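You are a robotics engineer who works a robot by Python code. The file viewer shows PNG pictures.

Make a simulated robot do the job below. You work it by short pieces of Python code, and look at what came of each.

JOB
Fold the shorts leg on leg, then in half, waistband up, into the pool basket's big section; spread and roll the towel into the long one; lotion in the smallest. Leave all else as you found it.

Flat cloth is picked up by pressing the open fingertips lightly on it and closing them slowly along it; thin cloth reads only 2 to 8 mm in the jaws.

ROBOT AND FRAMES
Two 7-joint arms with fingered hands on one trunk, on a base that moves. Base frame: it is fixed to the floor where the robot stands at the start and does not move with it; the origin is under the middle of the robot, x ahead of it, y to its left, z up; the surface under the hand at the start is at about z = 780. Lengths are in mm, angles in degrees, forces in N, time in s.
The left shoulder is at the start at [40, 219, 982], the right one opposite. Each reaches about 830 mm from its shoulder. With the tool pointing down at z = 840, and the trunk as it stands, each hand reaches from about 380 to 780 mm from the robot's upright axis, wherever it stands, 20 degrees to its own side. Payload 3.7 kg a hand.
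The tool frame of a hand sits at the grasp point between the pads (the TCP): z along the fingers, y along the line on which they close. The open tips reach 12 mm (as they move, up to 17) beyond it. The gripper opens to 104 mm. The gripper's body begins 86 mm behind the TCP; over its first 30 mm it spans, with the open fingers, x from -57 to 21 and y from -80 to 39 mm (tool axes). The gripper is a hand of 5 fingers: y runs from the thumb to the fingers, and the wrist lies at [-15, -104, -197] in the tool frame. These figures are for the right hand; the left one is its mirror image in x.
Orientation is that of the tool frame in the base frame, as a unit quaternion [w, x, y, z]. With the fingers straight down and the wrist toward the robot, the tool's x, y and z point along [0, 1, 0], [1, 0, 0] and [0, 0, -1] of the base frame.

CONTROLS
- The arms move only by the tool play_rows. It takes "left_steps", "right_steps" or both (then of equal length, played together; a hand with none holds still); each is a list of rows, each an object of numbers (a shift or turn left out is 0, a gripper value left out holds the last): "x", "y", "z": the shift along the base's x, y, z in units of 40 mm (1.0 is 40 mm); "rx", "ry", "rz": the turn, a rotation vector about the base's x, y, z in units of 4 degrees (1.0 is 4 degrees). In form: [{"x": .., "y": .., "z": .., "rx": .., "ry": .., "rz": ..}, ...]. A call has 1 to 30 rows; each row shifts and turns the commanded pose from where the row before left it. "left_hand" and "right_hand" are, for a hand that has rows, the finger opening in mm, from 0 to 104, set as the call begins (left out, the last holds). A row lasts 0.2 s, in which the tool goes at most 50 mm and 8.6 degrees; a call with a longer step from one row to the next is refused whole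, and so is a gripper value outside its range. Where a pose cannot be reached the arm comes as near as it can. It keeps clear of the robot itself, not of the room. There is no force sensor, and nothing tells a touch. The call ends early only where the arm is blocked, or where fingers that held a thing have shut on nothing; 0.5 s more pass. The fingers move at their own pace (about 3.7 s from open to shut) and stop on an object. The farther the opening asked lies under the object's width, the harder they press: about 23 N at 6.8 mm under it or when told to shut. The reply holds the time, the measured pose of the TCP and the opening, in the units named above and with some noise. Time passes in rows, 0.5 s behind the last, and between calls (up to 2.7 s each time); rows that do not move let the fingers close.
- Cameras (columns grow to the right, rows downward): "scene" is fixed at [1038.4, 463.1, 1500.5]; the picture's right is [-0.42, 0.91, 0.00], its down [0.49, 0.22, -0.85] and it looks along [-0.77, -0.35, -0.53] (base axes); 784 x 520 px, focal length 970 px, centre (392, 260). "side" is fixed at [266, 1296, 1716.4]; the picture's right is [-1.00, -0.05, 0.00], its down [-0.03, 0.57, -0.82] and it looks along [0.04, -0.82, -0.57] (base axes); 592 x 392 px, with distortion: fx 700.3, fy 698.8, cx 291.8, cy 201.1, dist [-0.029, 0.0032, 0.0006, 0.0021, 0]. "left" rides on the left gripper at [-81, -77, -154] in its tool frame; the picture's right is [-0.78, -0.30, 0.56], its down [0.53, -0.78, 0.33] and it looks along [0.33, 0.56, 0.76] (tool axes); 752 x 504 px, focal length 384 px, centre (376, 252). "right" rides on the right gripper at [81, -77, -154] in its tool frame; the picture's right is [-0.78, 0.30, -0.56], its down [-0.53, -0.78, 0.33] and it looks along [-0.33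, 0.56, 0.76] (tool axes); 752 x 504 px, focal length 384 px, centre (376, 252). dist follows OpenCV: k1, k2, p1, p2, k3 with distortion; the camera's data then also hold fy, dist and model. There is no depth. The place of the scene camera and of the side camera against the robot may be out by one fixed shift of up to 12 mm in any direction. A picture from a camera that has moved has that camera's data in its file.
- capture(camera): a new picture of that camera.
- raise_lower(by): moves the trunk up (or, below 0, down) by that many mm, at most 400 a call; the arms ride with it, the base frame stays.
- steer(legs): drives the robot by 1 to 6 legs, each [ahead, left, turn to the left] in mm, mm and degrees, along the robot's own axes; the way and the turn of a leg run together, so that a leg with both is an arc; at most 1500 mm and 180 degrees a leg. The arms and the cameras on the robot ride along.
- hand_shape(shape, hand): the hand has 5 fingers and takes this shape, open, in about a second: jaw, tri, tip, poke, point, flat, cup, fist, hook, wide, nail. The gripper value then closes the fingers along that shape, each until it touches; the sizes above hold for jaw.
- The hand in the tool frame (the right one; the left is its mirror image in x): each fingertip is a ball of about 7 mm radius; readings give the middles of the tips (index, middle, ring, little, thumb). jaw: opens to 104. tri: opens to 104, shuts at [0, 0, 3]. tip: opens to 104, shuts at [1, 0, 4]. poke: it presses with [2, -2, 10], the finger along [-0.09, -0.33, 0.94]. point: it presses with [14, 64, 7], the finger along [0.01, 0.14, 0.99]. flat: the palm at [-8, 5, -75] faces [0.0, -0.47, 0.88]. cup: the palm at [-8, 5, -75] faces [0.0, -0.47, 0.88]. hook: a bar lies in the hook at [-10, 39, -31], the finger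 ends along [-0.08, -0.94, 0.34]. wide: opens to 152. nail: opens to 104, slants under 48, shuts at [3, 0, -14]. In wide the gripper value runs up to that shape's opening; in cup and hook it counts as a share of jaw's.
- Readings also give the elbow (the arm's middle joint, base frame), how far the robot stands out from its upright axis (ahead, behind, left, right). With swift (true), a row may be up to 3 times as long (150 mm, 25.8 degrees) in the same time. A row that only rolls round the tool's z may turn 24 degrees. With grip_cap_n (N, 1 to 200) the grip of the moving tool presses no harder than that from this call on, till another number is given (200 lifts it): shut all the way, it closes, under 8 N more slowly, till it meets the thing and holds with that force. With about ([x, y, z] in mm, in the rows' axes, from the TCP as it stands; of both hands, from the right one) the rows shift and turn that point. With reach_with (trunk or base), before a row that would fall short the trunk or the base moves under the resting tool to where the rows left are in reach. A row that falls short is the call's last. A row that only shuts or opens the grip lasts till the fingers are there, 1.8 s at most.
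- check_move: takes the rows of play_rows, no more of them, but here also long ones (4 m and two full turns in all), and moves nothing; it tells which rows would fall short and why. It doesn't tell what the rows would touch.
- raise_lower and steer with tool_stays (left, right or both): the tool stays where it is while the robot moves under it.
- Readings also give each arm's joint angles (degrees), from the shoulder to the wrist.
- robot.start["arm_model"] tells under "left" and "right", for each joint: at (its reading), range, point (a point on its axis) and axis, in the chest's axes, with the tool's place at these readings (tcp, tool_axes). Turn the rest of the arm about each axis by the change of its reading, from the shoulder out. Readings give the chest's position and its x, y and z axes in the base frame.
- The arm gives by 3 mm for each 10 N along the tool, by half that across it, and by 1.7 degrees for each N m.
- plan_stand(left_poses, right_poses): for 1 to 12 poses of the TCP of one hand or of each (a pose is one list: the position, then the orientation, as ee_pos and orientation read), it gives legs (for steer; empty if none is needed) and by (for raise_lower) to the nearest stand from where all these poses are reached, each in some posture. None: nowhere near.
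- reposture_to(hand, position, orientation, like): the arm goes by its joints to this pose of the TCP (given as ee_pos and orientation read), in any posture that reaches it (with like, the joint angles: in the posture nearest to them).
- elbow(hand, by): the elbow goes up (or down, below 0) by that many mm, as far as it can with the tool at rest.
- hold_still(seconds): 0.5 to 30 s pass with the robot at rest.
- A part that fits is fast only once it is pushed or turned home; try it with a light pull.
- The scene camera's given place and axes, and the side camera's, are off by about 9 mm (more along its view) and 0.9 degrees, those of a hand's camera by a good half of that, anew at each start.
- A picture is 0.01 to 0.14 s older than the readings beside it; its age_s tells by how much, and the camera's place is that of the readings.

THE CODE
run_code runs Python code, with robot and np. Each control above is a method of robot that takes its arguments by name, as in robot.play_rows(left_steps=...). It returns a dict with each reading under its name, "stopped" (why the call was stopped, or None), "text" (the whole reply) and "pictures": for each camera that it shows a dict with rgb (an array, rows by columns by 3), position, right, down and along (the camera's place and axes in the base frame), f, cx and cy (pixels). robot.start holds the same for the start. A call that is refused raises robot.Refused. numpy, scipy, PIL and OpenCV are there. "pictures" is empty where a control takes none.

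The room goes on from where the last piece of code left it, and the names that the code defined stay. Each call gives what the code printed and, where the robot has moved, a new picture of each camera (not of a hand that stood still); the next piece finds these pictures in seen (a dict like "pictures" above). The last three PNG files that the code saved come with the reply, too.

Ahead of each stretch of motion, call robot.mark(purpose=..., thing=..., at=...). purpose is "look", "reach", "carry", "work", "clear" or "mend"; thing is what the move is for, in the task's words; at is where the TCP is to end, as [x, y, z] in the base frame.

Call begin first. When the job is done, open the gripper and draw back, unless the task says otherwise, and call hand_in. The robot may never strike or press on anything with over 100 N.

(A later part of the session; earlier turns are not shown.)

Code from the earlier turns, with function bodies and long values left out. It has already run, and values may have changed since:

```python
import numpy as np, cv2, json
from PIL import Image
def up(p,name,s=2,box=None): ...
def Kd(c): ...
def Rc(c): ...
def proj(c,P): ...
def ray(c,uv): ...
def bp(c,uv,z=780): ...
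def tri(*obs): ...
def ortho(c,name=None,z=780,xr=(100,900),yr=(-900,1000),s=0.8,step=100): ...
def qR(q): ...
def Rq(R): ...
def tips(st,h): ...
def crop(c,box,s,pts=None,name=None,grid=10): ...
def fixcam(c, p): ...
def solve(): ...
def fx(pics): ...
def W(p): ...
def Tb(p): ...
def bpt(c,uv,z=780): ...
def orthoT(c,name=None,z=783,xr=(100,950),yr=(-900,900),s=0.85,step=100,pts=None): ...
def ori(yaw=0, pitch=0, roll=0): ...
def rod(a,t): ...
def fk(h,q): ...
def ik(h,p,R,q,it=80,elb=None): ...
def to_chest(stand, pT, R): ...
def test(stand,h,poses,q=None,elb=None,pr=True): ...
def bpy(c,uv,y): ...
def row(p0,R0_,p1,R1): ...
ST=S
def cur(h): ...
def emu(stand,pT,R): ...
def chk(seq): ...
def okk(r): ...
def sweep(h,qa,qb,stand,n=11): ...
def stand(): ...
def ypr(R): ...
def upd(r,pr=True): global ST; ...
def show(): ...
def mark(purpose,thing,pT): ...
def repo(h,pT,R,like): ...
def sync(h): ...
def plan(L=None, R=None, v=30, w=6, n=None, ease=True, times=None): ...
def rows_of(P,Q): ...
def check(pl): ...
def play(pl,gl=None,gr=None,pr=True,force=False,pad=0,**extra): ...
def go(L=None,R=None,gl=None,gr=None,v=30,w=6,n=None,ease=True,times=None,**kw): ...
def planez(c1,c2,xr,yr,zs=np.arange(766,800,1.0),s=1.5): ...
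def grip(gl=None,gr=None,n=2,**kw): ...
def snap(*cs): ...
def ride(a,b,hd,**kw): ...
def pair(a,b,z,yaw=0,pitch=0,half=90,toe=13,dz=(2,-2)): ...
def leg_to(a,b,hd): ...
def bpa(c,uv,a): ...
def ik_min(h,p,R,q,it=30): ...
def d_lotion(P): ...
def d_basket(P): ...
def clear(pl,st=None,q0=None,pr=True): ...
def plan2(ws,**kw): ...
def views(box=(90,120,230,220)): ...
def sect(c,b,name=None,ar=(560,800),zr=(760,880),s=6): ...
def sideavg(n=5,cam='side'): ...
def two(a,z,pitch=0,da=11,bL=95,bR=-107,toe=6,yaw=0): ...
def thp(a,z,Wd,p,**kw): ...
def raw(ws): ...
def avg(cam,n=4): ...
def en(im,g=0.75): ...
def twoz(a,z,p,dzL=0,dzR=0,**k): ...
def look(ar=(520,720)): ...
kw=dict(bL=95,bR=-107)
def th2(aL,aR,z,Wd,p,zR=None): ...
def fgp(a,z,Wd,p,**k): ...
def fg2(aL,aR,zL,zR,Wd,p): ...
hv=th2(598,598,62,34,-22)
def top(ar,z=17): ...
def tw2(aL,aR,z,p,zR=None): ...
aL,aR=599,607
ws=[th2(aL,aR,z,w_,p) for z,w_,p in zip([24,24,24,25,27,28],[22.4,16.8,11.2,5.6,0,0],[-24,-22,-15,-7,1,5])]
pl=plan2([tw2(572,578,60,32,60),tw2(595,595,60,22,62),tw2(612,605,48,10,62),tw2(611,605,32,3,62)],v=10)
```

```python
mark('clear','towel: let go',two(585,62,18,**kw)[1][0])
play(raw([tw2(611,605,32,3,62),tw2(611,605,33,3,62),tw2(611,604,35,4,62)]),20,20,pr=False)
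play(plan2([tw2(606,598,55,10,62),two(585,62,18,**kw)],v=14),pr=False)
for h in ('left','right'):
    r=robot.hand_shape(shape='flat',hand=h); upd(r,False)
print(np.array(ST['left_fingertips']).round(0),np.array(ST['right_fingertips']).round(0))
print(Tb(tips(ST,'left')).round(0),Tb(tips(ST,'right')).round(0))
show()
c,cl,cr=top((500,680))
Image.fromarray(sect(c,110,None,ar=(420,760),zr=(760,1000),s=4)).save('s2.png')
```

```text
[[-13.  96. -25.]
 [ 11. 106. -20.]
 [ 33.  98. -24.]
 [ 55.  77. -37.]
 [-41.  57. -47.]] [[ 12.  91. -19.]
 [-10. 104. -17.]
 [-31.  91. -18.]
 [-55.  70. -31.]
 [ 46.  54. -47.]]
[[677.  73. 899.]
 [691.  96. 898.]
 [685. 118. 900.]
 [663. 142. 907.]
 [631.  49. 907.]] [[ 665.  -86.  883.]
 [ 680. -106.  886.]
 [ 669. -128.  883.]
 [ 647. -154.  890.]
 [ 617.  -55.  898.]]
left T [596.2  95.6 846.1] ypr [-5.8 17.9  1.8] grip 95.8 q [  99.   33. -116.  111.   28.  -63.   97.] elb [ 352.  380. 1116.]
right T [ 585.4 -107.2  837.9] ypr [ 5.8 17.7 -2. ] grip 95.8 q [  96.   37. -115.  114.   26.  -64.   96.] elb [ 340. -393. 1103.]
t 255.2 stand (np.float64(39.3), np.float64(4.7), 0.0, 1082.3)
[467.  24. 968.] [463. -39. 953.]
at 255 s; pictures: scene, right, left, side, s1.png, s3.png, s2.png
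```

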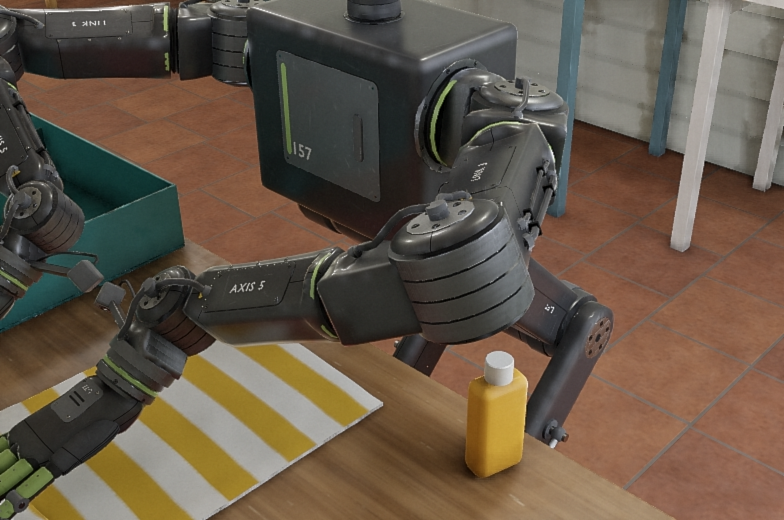

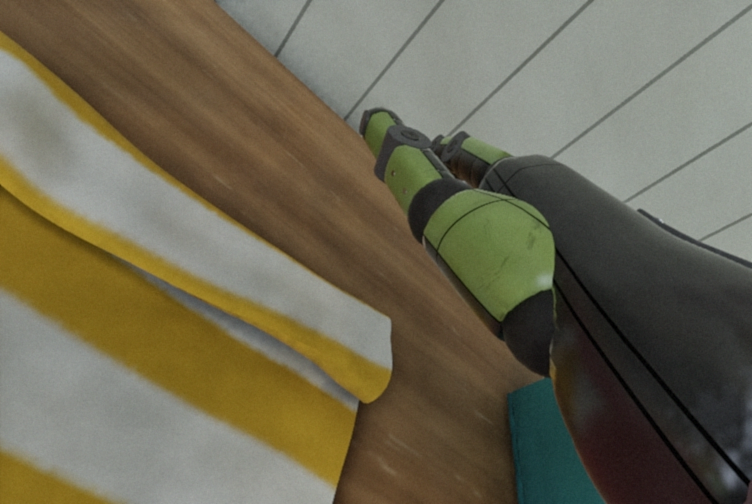

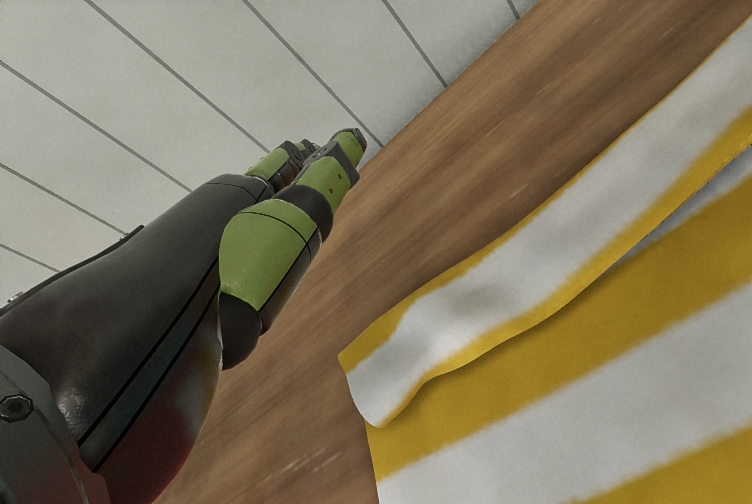

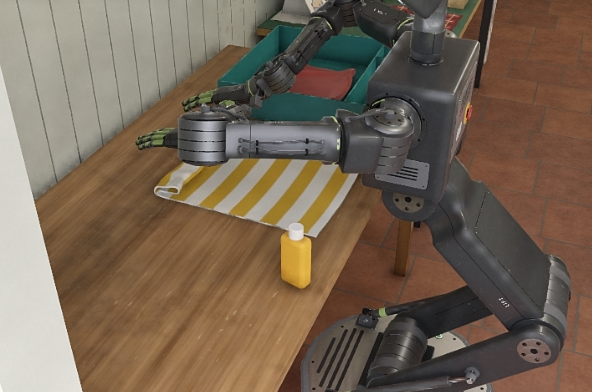

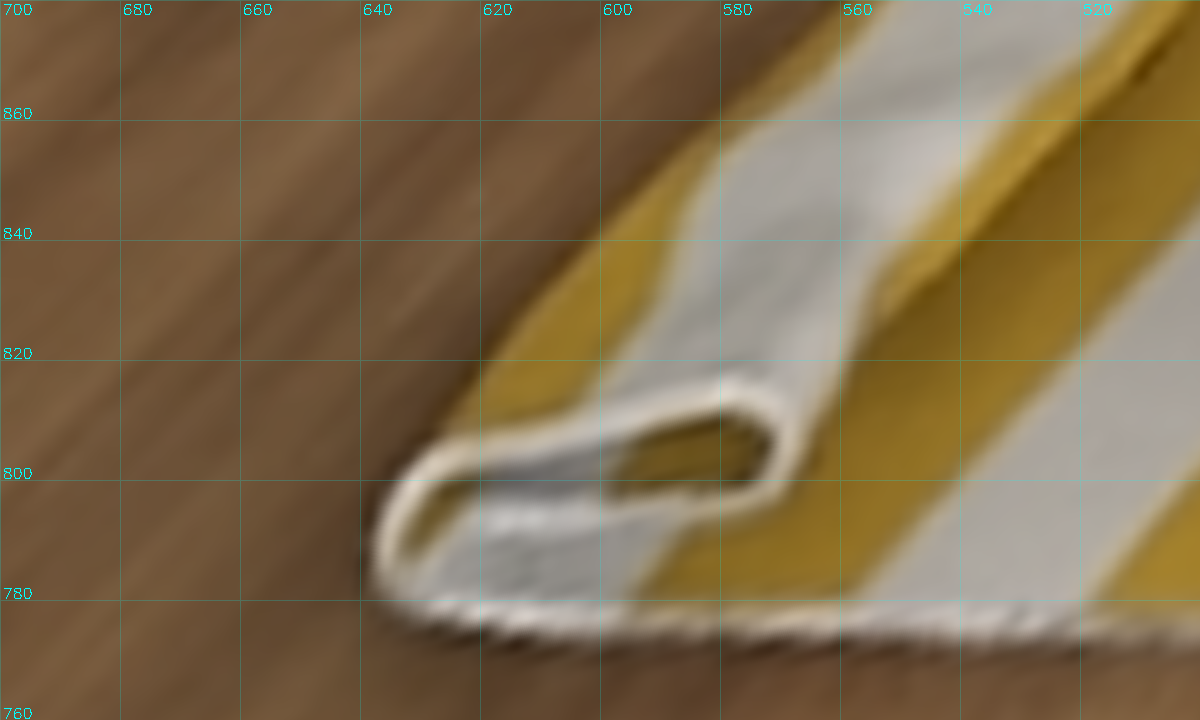

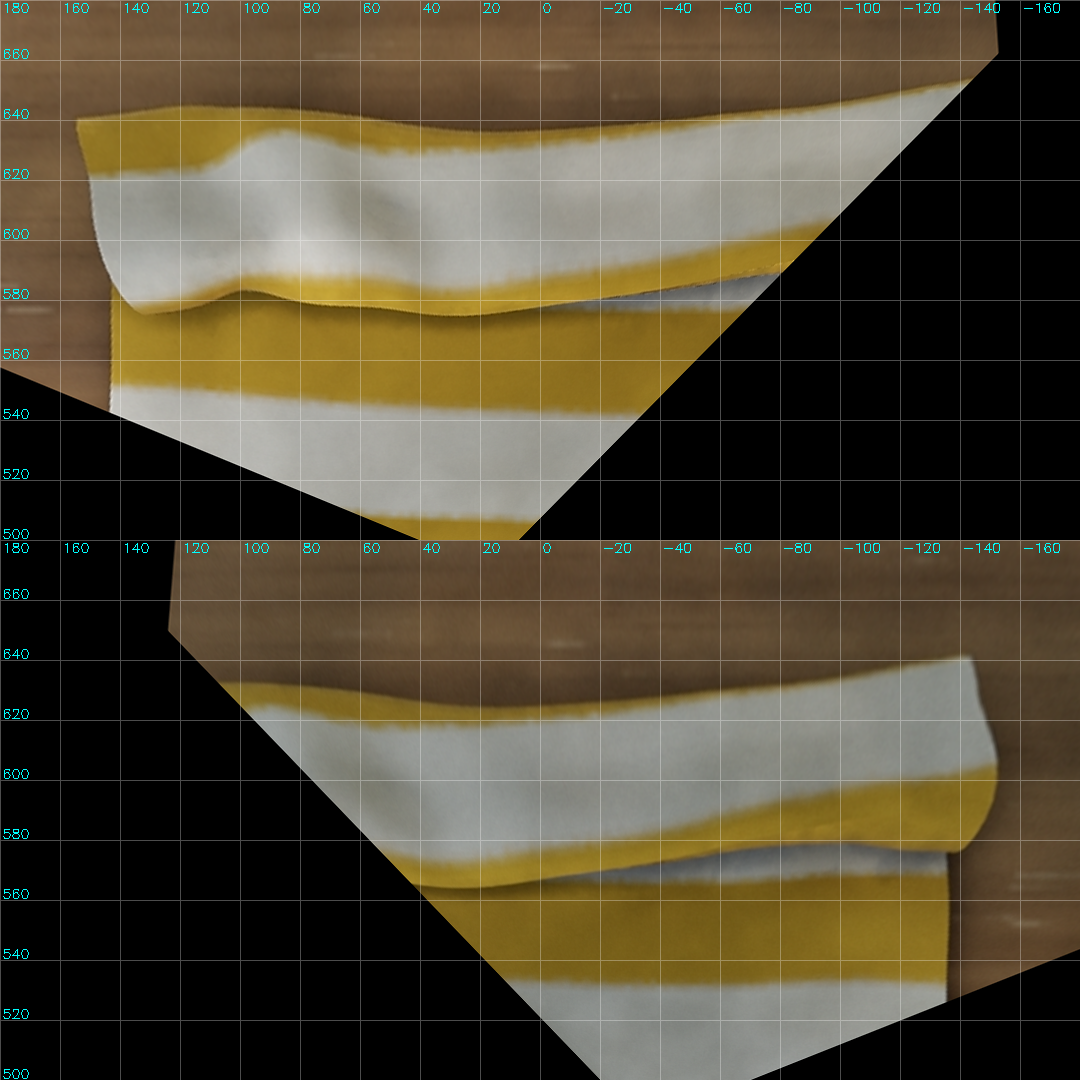

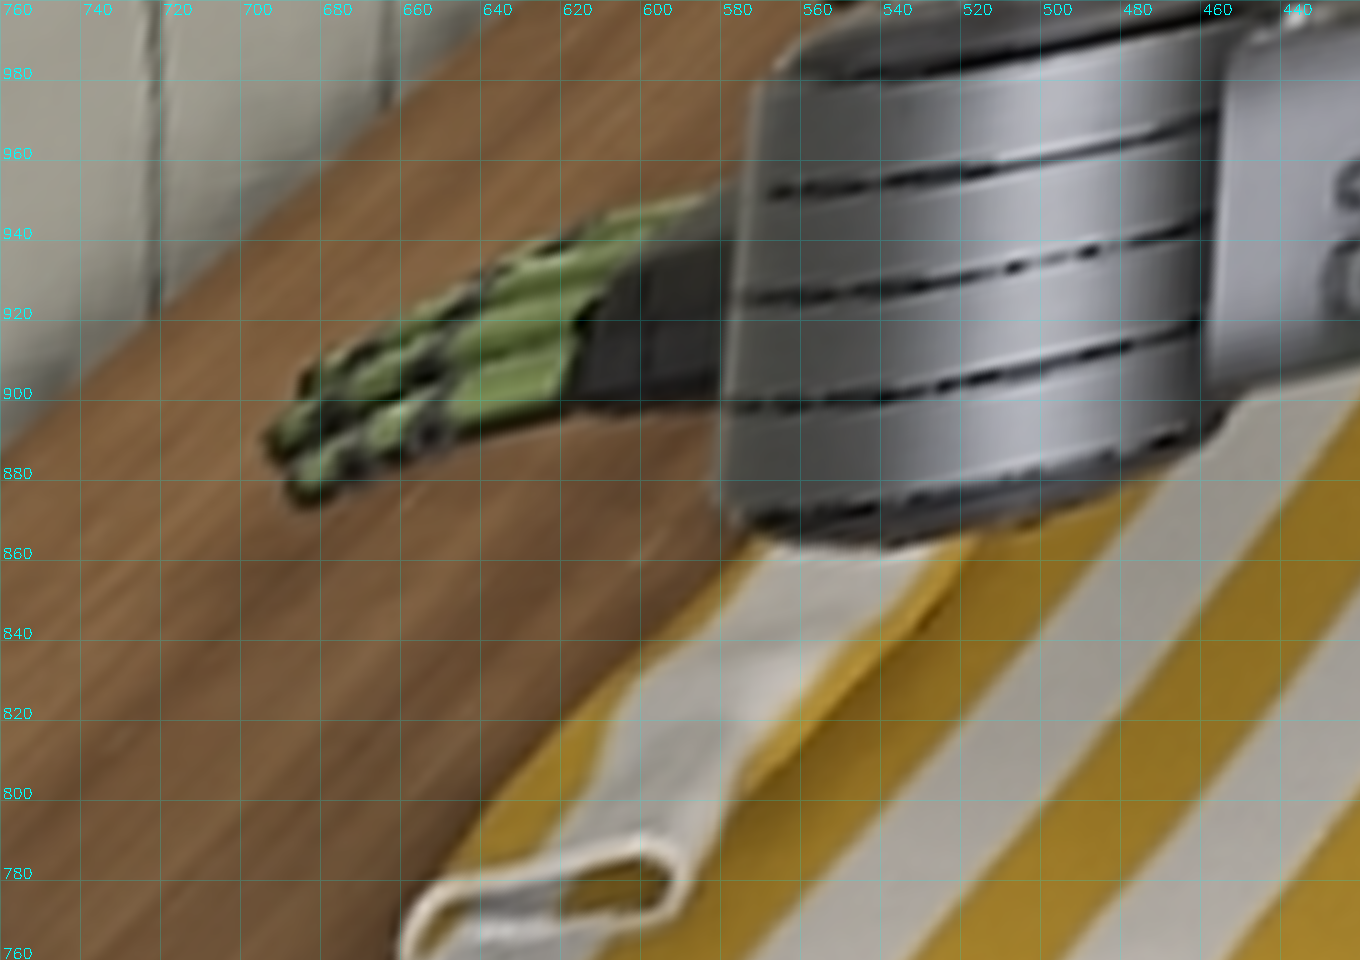

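```python
def fl(ac,zu,rel,p=24,dzL=0,dzR=0,daL=0,daR=0):
    # roll centre ac, underside height zu there, rel = how far ahead of the TCP that is
    c_,s_=np.cos(np.radians(p)),np.sin(np.radians(p))
    A=np.array([5*c_-75*s_,5*s_+75*c_]);B=np.array([106*c_-20*s_,106*s_+20*c_-7])
    u=A[1]+(rel-A[0])/(B[0]-A[0])*(B[1]-A[1])
    l,r=two(ac-rel,zu-u,p,**kw); return (l[0]+[daL,0,dzL],l[1]),(r[0]+[daR,0,dzR],r[1])
full=plan2([fl(603,45,15),fl(603,26,15),fl(583,27,35),fl(563,32,55),fl(543,37,75),fl(513,40,105)],v=15)
print(check(full)); clear(full)
mark('reach','towel: lay the flat hands on the roll',fl(603,26,15)[1][0])
play(plan2([fl(603,50,15),fl(603,26,15)],v=16))
print(np.array(ST['right_fingertips']).round(0))
def look2(ar):
    c=sideavg(); sect(c,143,'s1.png',ar=ar)
    cl,cr=avg('left'),avg('right')
    Image.fromarray(np.hstack([en(cl['rgb'][0:440,272:752]),en(cr['rgb'][0:440,0:480])])).resize((1920,880),Image.BICUBIC).save('s2.png')
    return c,cl,cr
c,cl,cr=look2((480,680))
```

```text
(True, 'every row is in reach')
left {'lotion': 35, 'basket': 280, 'table': 42} end elbow [ 349.  376. 1014.] q [  78.   32. -125.  137.   -5.  -99.  113.]
right {'lotion': 288, 'basket': 27, 'table': 34} end elbow [ 329. -394.  998.] q [  74.   37. -125.  139.  -10.  -98.  110.]
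left meas-cmd [-0.4  0.2 -1.1] tips z [805.9 806.7 807.7 813.3 809. ]
right meas-cmd [ 0.4 -0.4 -1.9] tips z [791.9 796.8 799.7 802.3 801. ]
left T [598.6  95.2 745.1] ypr [-5.4 24.   2.5] grip 95.8 q [  84.   29. -121.  104.    5.  -64.  110.] elb [ 362.  362. 1042.]
right T [ 588.4 -107.4  736.8] ypr [ 5.2 23.9 -2.5] grip 0.0 q [  81.   33. -119.  105.    1.  -64.  109.] elb [ 347. -374. 1029.]
t 257.4 stand (np.float64(39.3), np.float64(4.7), 0.0, 1082.4)
[[ 10.  92. -20.]
 [-11. 106. -18.]
 [-33.  98. -24.]
 [-55.  75. -36.]
 [ 42.  56. -47.]]
at 257 s; pictures: scene, right, left, side, s1.png, s2.png
```

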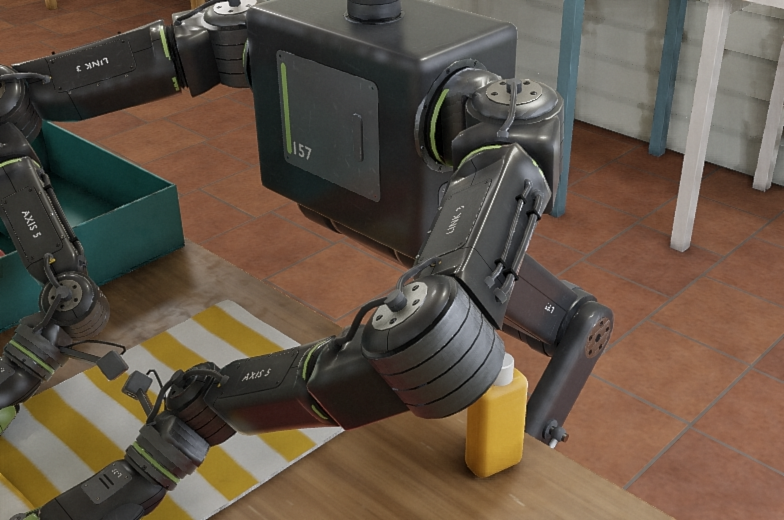

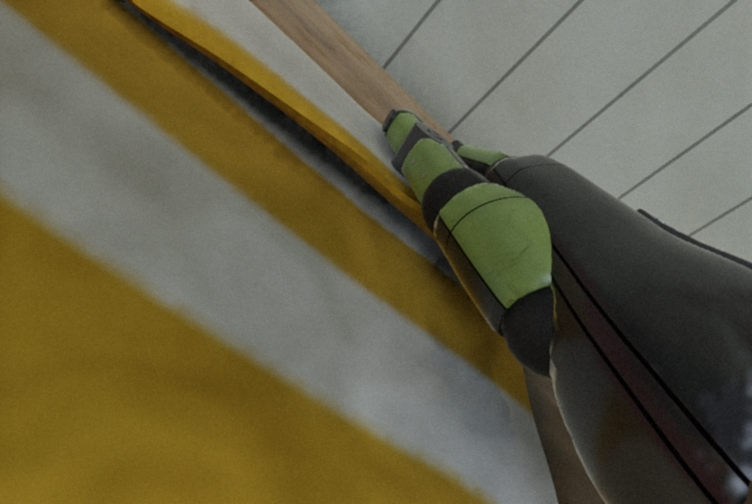

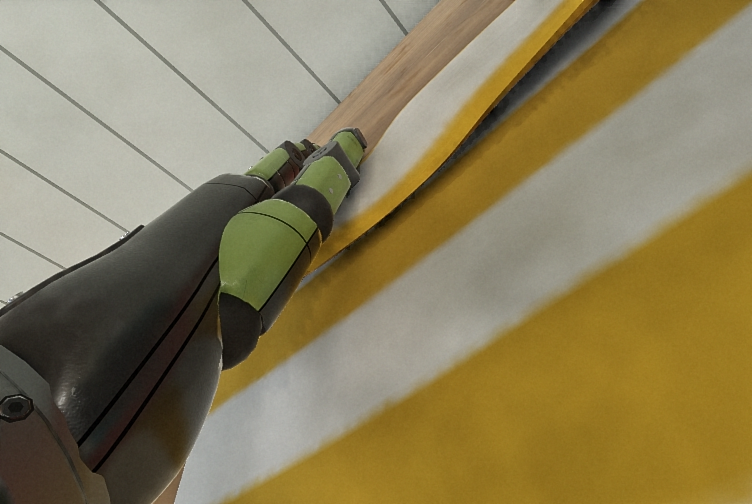

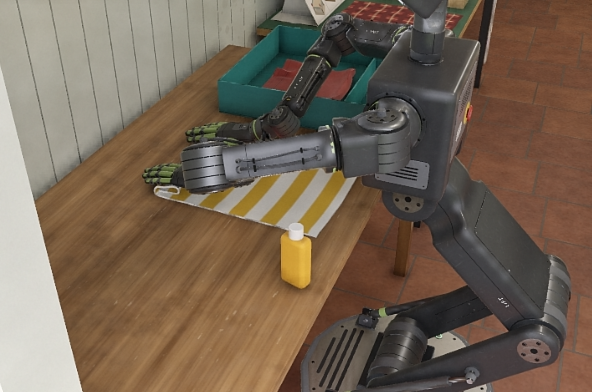

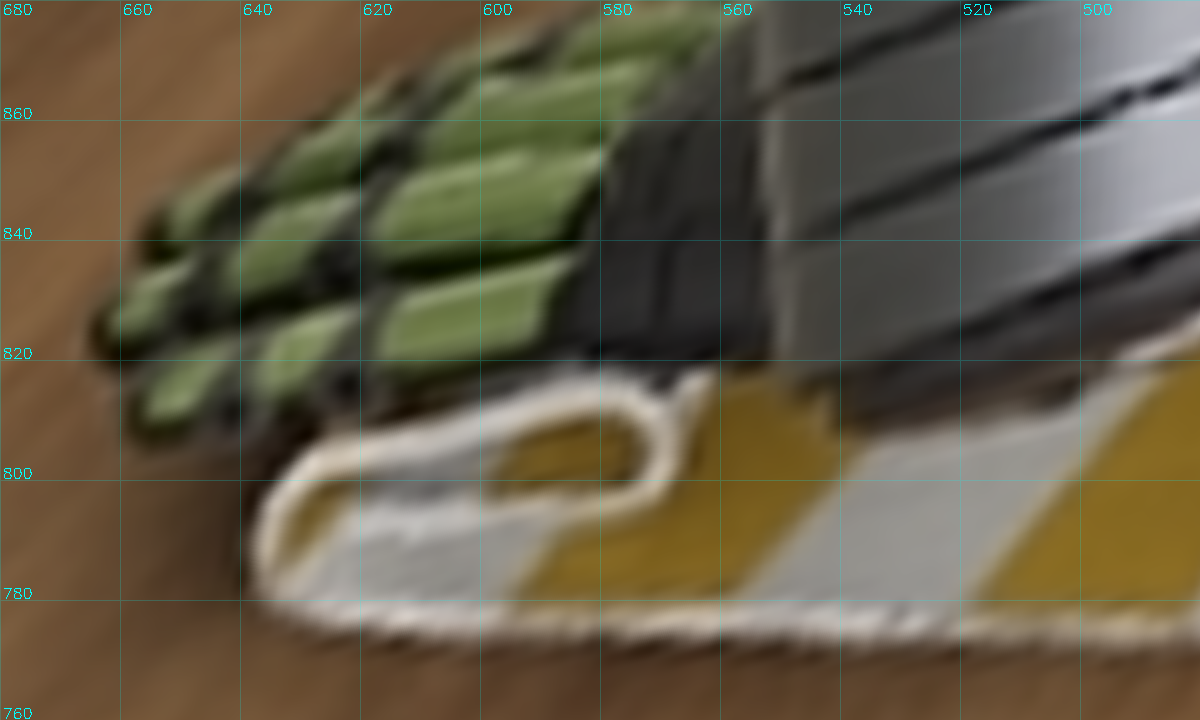

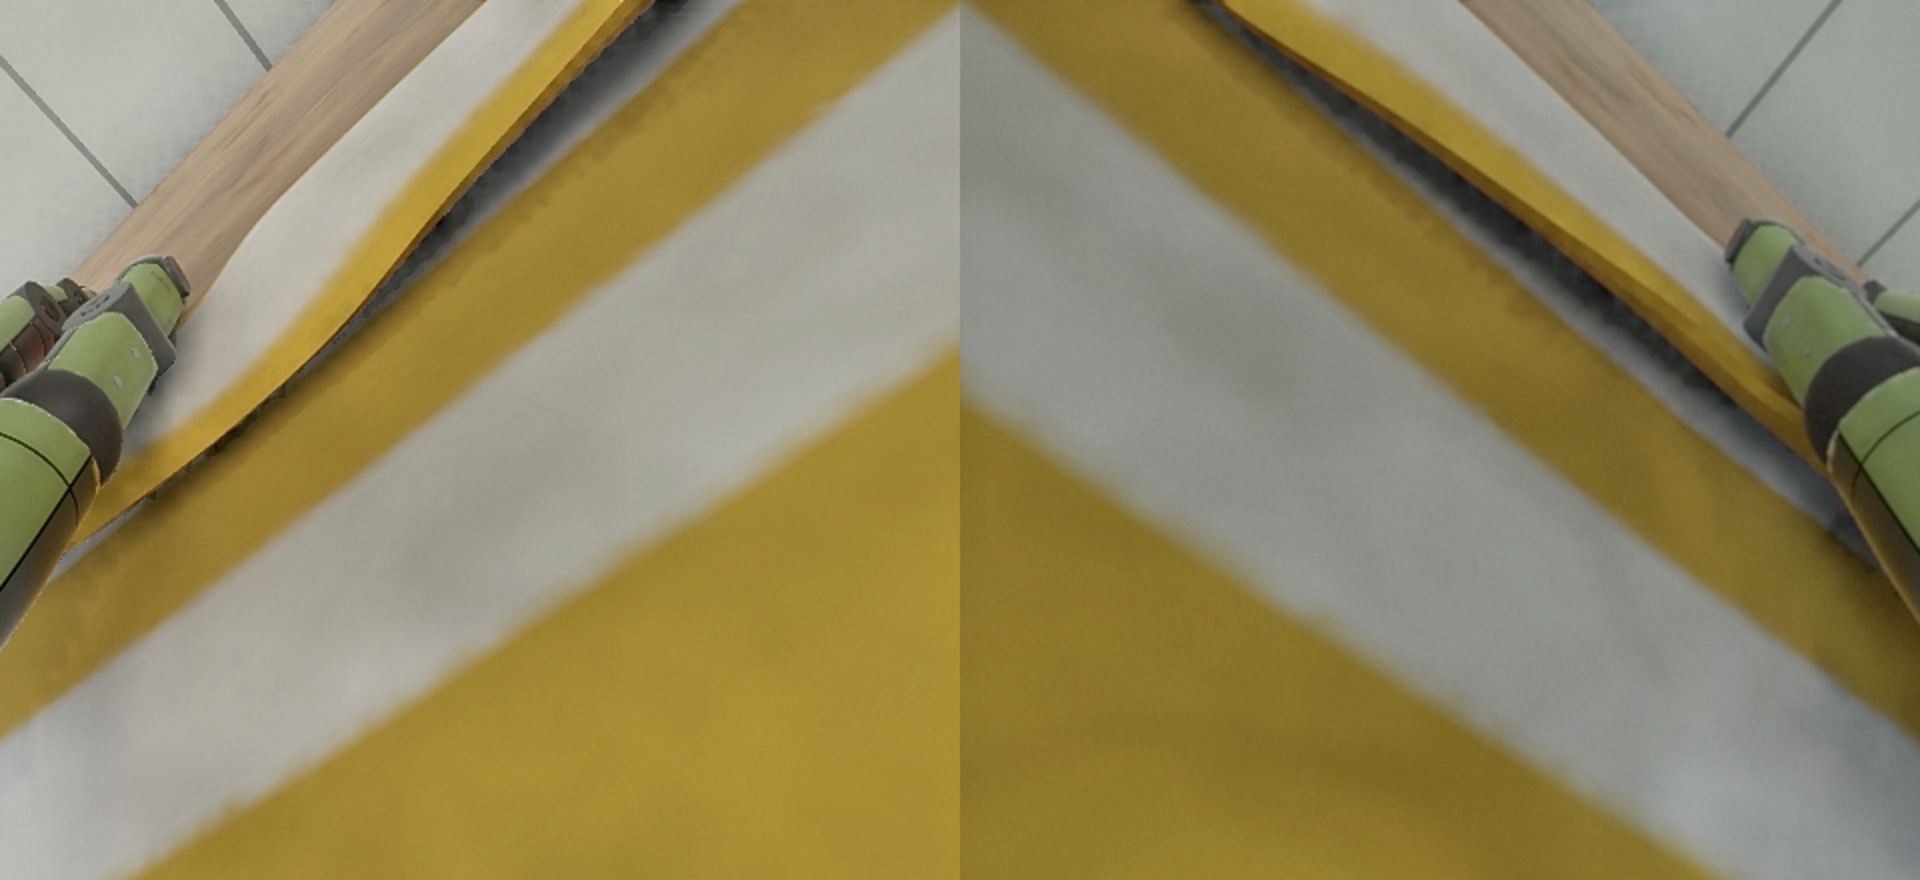

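```python
mark('work','towel: roll it with the flat hands',fl(581,26,37)[1][0])
play(plan2([fl(600,24,18,dzR=1.5),fl(581,25,37,dzR=1.5)],v=9),104,104)
print(np.array(ST['right_fingertips']).round(0))
c,cl,cr=look2((480,680))
```

```text
left meas-cmd [ 0.1 -0.1 -0.5] tips z [808.8 809.5 810.5 816.  811.8]
right meas-cmd [-0.  -0.  -1.8] tips z [796.3 800.4 803.3 805.9 804.7]
left T [555.1  94.9 747.8] ypr [-5.4 24.1  2.4] grip 95.8 q [  83.   31. -122.  113.    2.  -72.  112.] elb [ 356.  371. 1038.]
right T [ 544.  -107.   740.5] ypr [ 5.2 23.8 -2.4] grip 0.0 q [  80.   35. -120.  114.   -1.  -72.  110.] elb [ 340. -385. 1025.]
t 259.4 stand (np.float64(39.3), np.float64(4.7), 0.0, 1081.6)
[[ 11.  92. -21.]
 [-11. 106. -18.]
 [-33.  98. -24.]
 [-55.  75. -36.]
 [ 42.  56. -47.]]
at 259 s; pictures: scene, right, left, side, s1.png, s2.png
```

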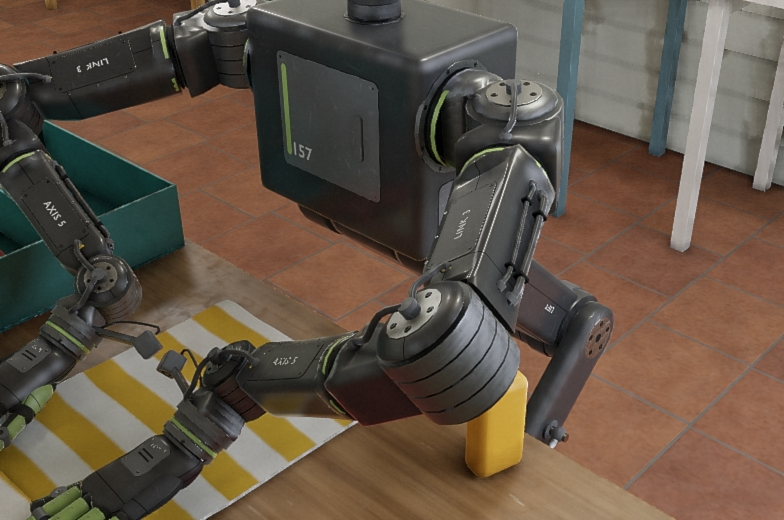

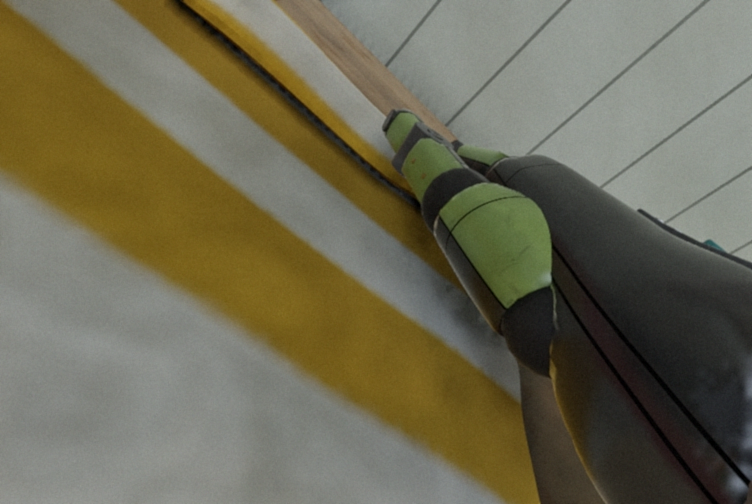

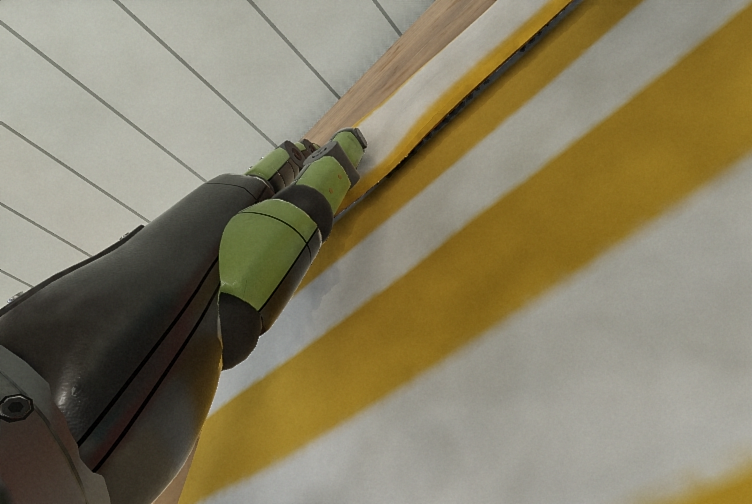

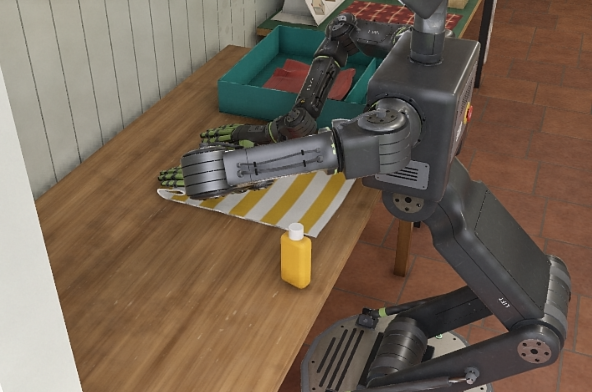

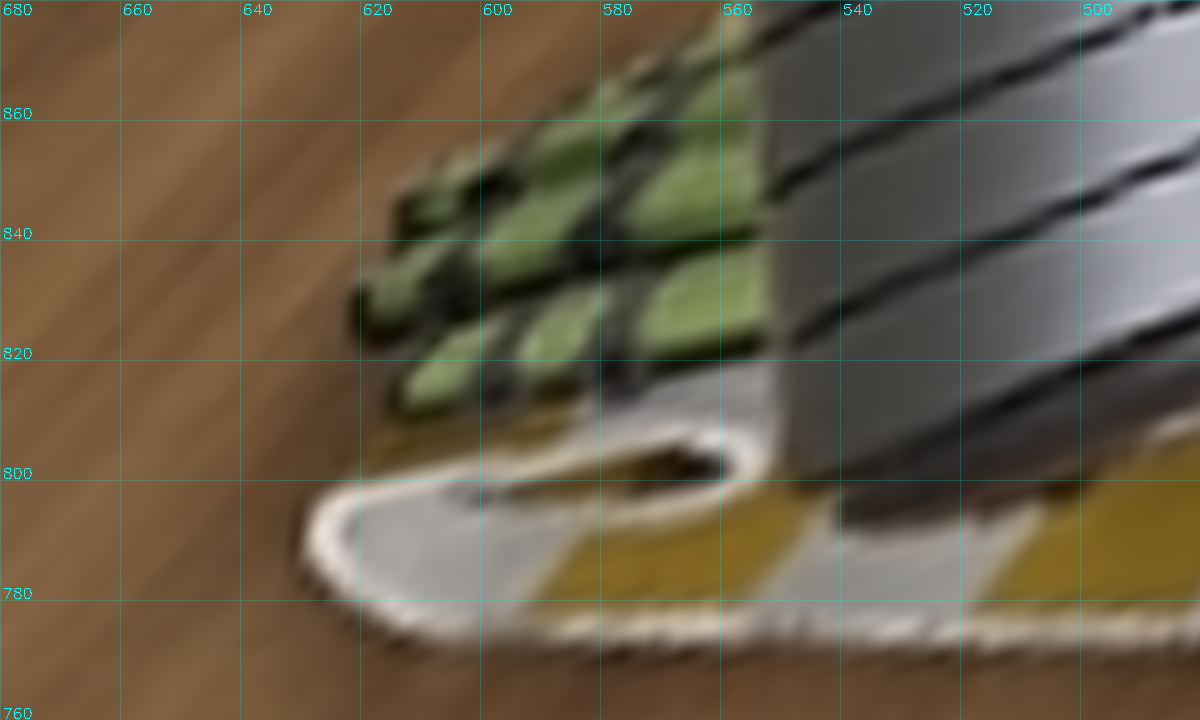

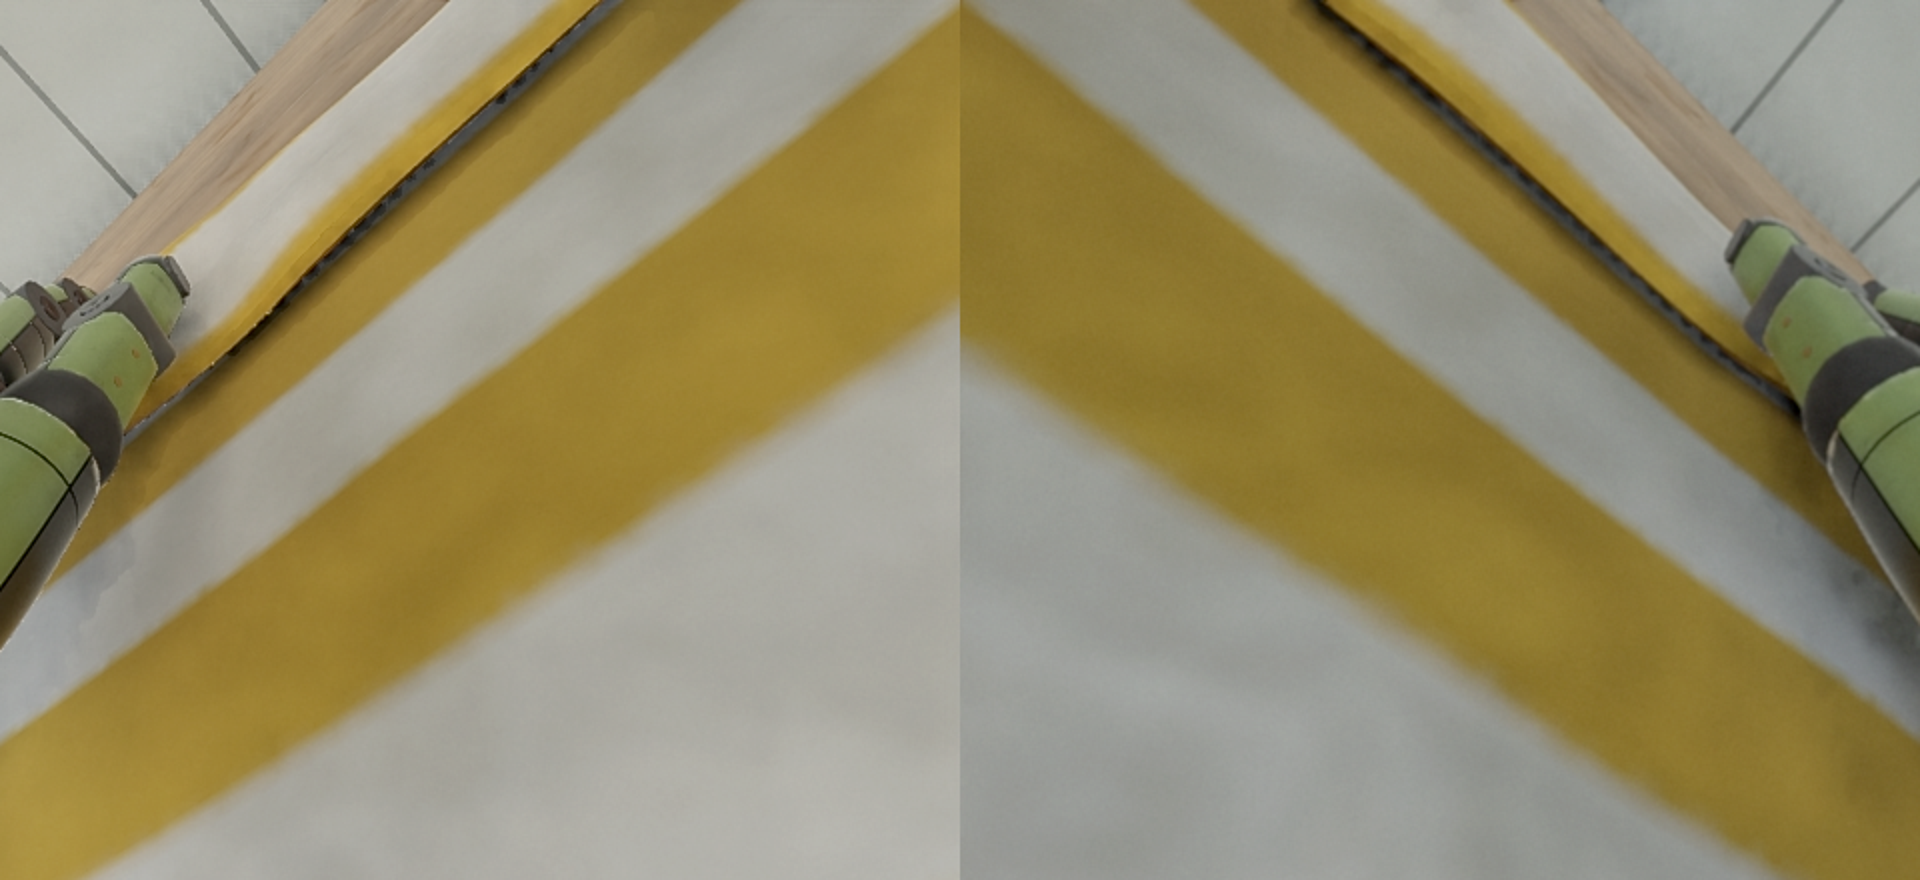

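```python
mark('work','towel: roll it with the flat hands',fl(572,20,62,26)[1][0])
play(plan2([fl(588,18.5,46,26,dzR=1.5),fl(572,20,62,26,dzR=1.5)],v=8))
c,cl,cr=look2((480,680))
```

```text
left meas-cmd [-0.1 -0.1 -0.9] tips z [808.7 808.9 809.7 811.4 809. ]
right meas-cmd [ 0.3  0.1 -2.5] tips z [799.6 799.5 802.1 803.9 801.6]
left T [520.9  94.9 744.1] ypr [-5.3 26.   2.6] grip 0.0 q [  80.   32. -123.  118.   -3.  -80.  114.] elb [ 352.  374. 1025.]
right T [ 510.3 -106.9  736.5] ypr [ 5.6 25.8 -2.6] grip 95.8 q [  76.   36. -121.  120.   -7.  -78.  111.] elb [ 332. -392. 1010.]
t 261.5 stand (np.float64(39.3), np.float64(4.7), 0.0, 1082.1)
at 261 s; pictures: scene, right, left, side, s1.png, s2.png
```

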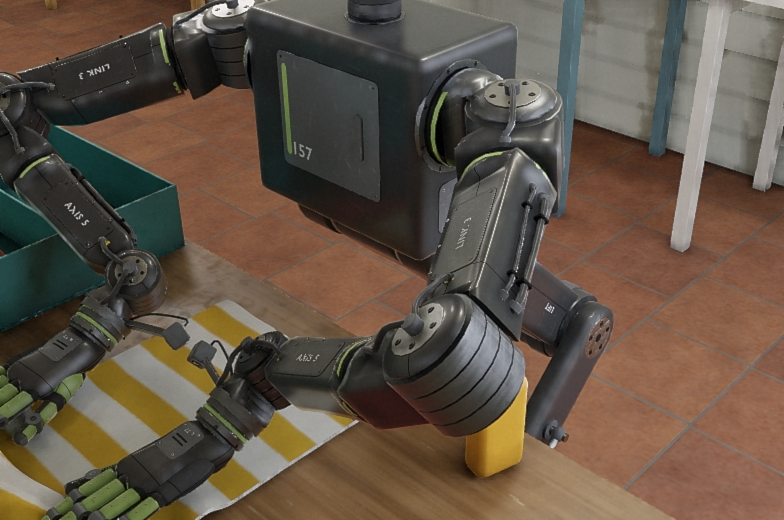

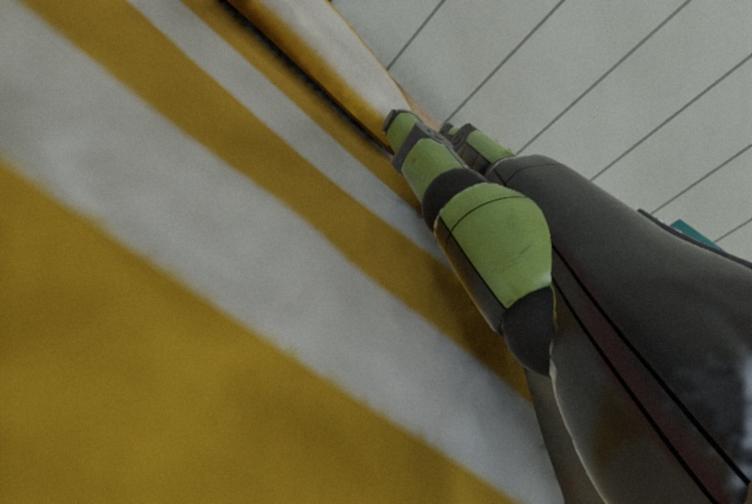

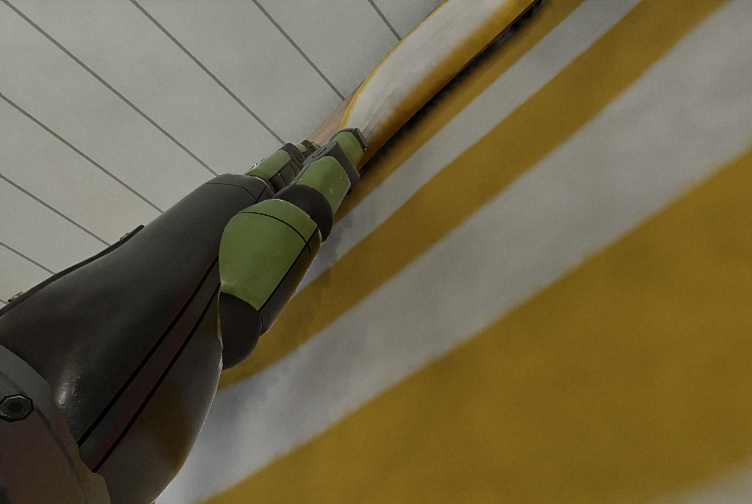

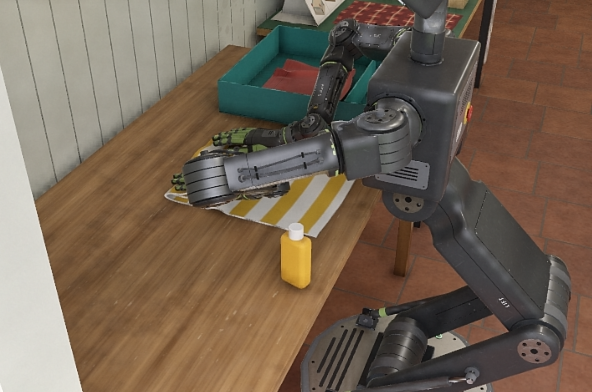

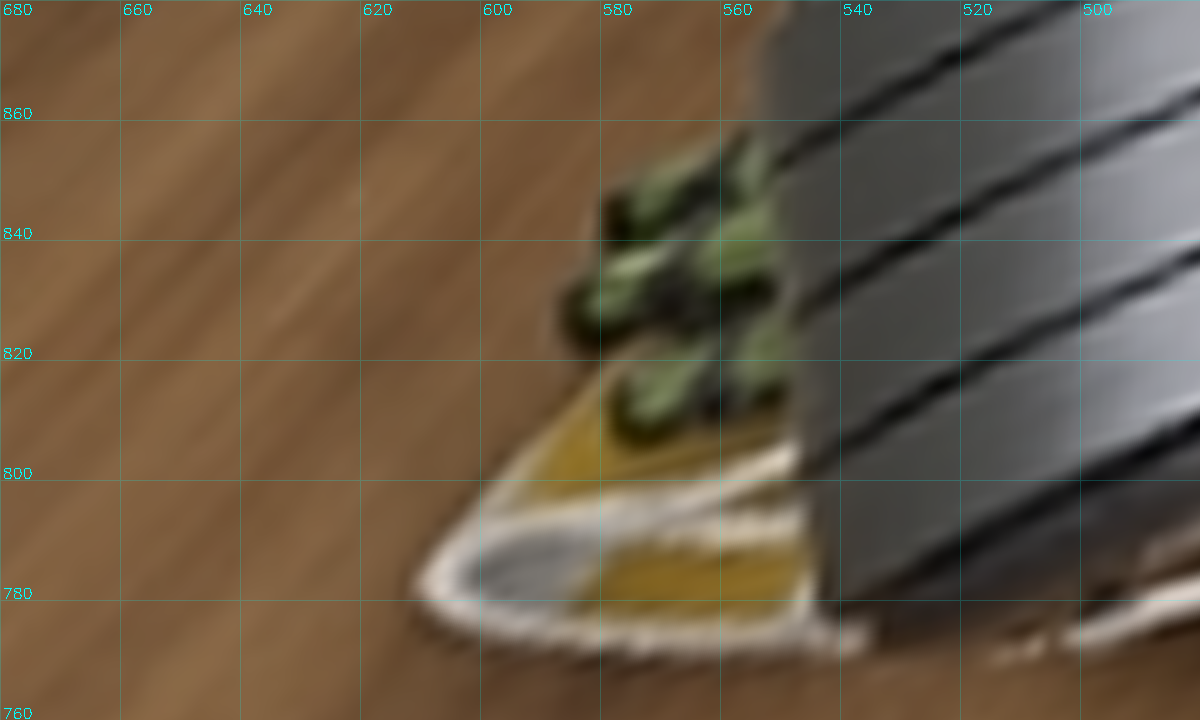

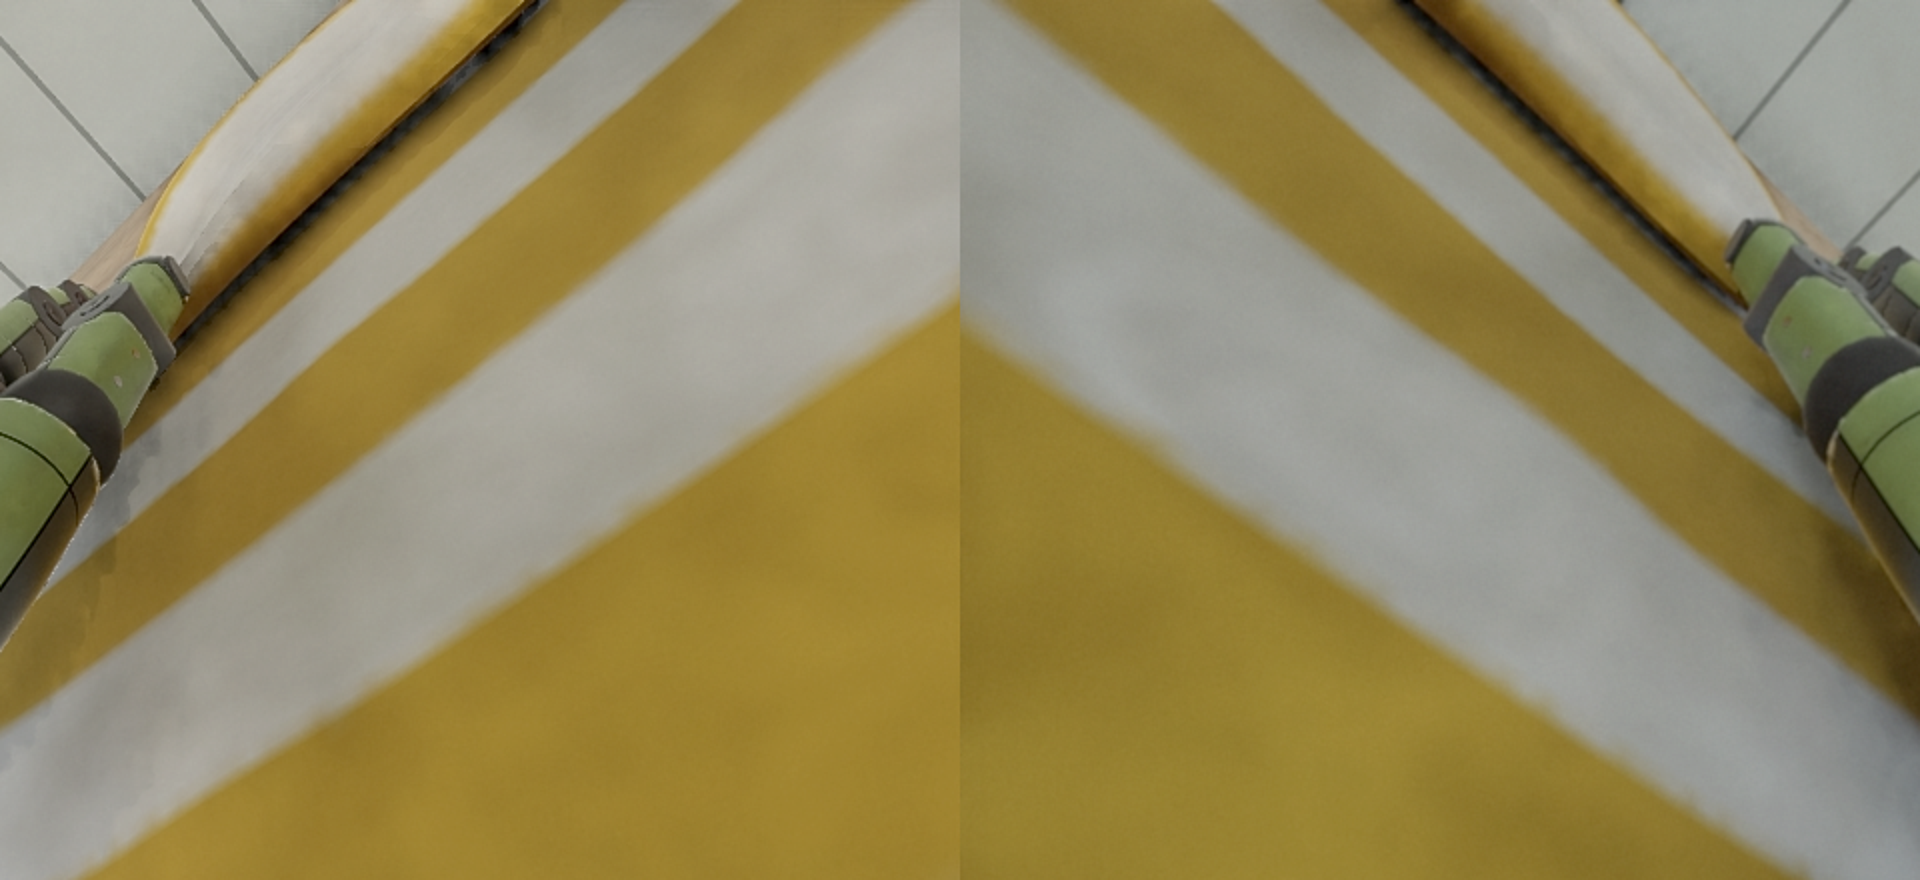

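```python
mark('clear','towel: lift the hands off the roll',two(560,55,5,**kw)[1][0])
pl=plan2([fl(580,20,56,26,dzR=1.5),fl(585,45,50,24),two(550,30,12,**kw),two(560,55,0,**kw)],v=14)
clear(pl)
play(pl)
c,cl,cr=top((480,680))
```

```text
left {'lotion': 67, 'basket': 280, 'table': 34} end elbow [ 354.  372. 1136.] q [ 103.   32. -115.  105.   57.  -58.   82.]
right {'lotion': 315, 'basket': 17, 'table': 28} end elbow [ 344. -388. 1120.] q [ 100.   36. -112.  108.   54.  -60.   80.]
left meas-cmd [ 0.6  0.3 -1.4] tips z [864.5 859.1 862.5 874.3 885.6]
right meas-cmd [ 0.4  0.3 -1.5] tips z [855.7 849.5 855.1 867.  878.7]
left T [571.6  95.3 838.6] ypr [-6.3  0.3 -0. ] grip 0.0 q [ 103.   32. -115.  105.   56.  -58.   82.] elb [ 353.  374. 1135.]
right T [ 560.4 -106.7  831. ] ypr [5.7 0.2 0.1] grip 95.8 q [ 101.   36. -114.  108.   54.  -59.   82.] elb [ 343. -387. 1124.]
t 264.8 stand (np.float64(39.3), np.float64(4.7), 0.0, 1081.8)
[485.  24. 995.] [479. -39. 978.]
at 265 s; pictures: scene, right, left, side, s1.png, s3.png
```

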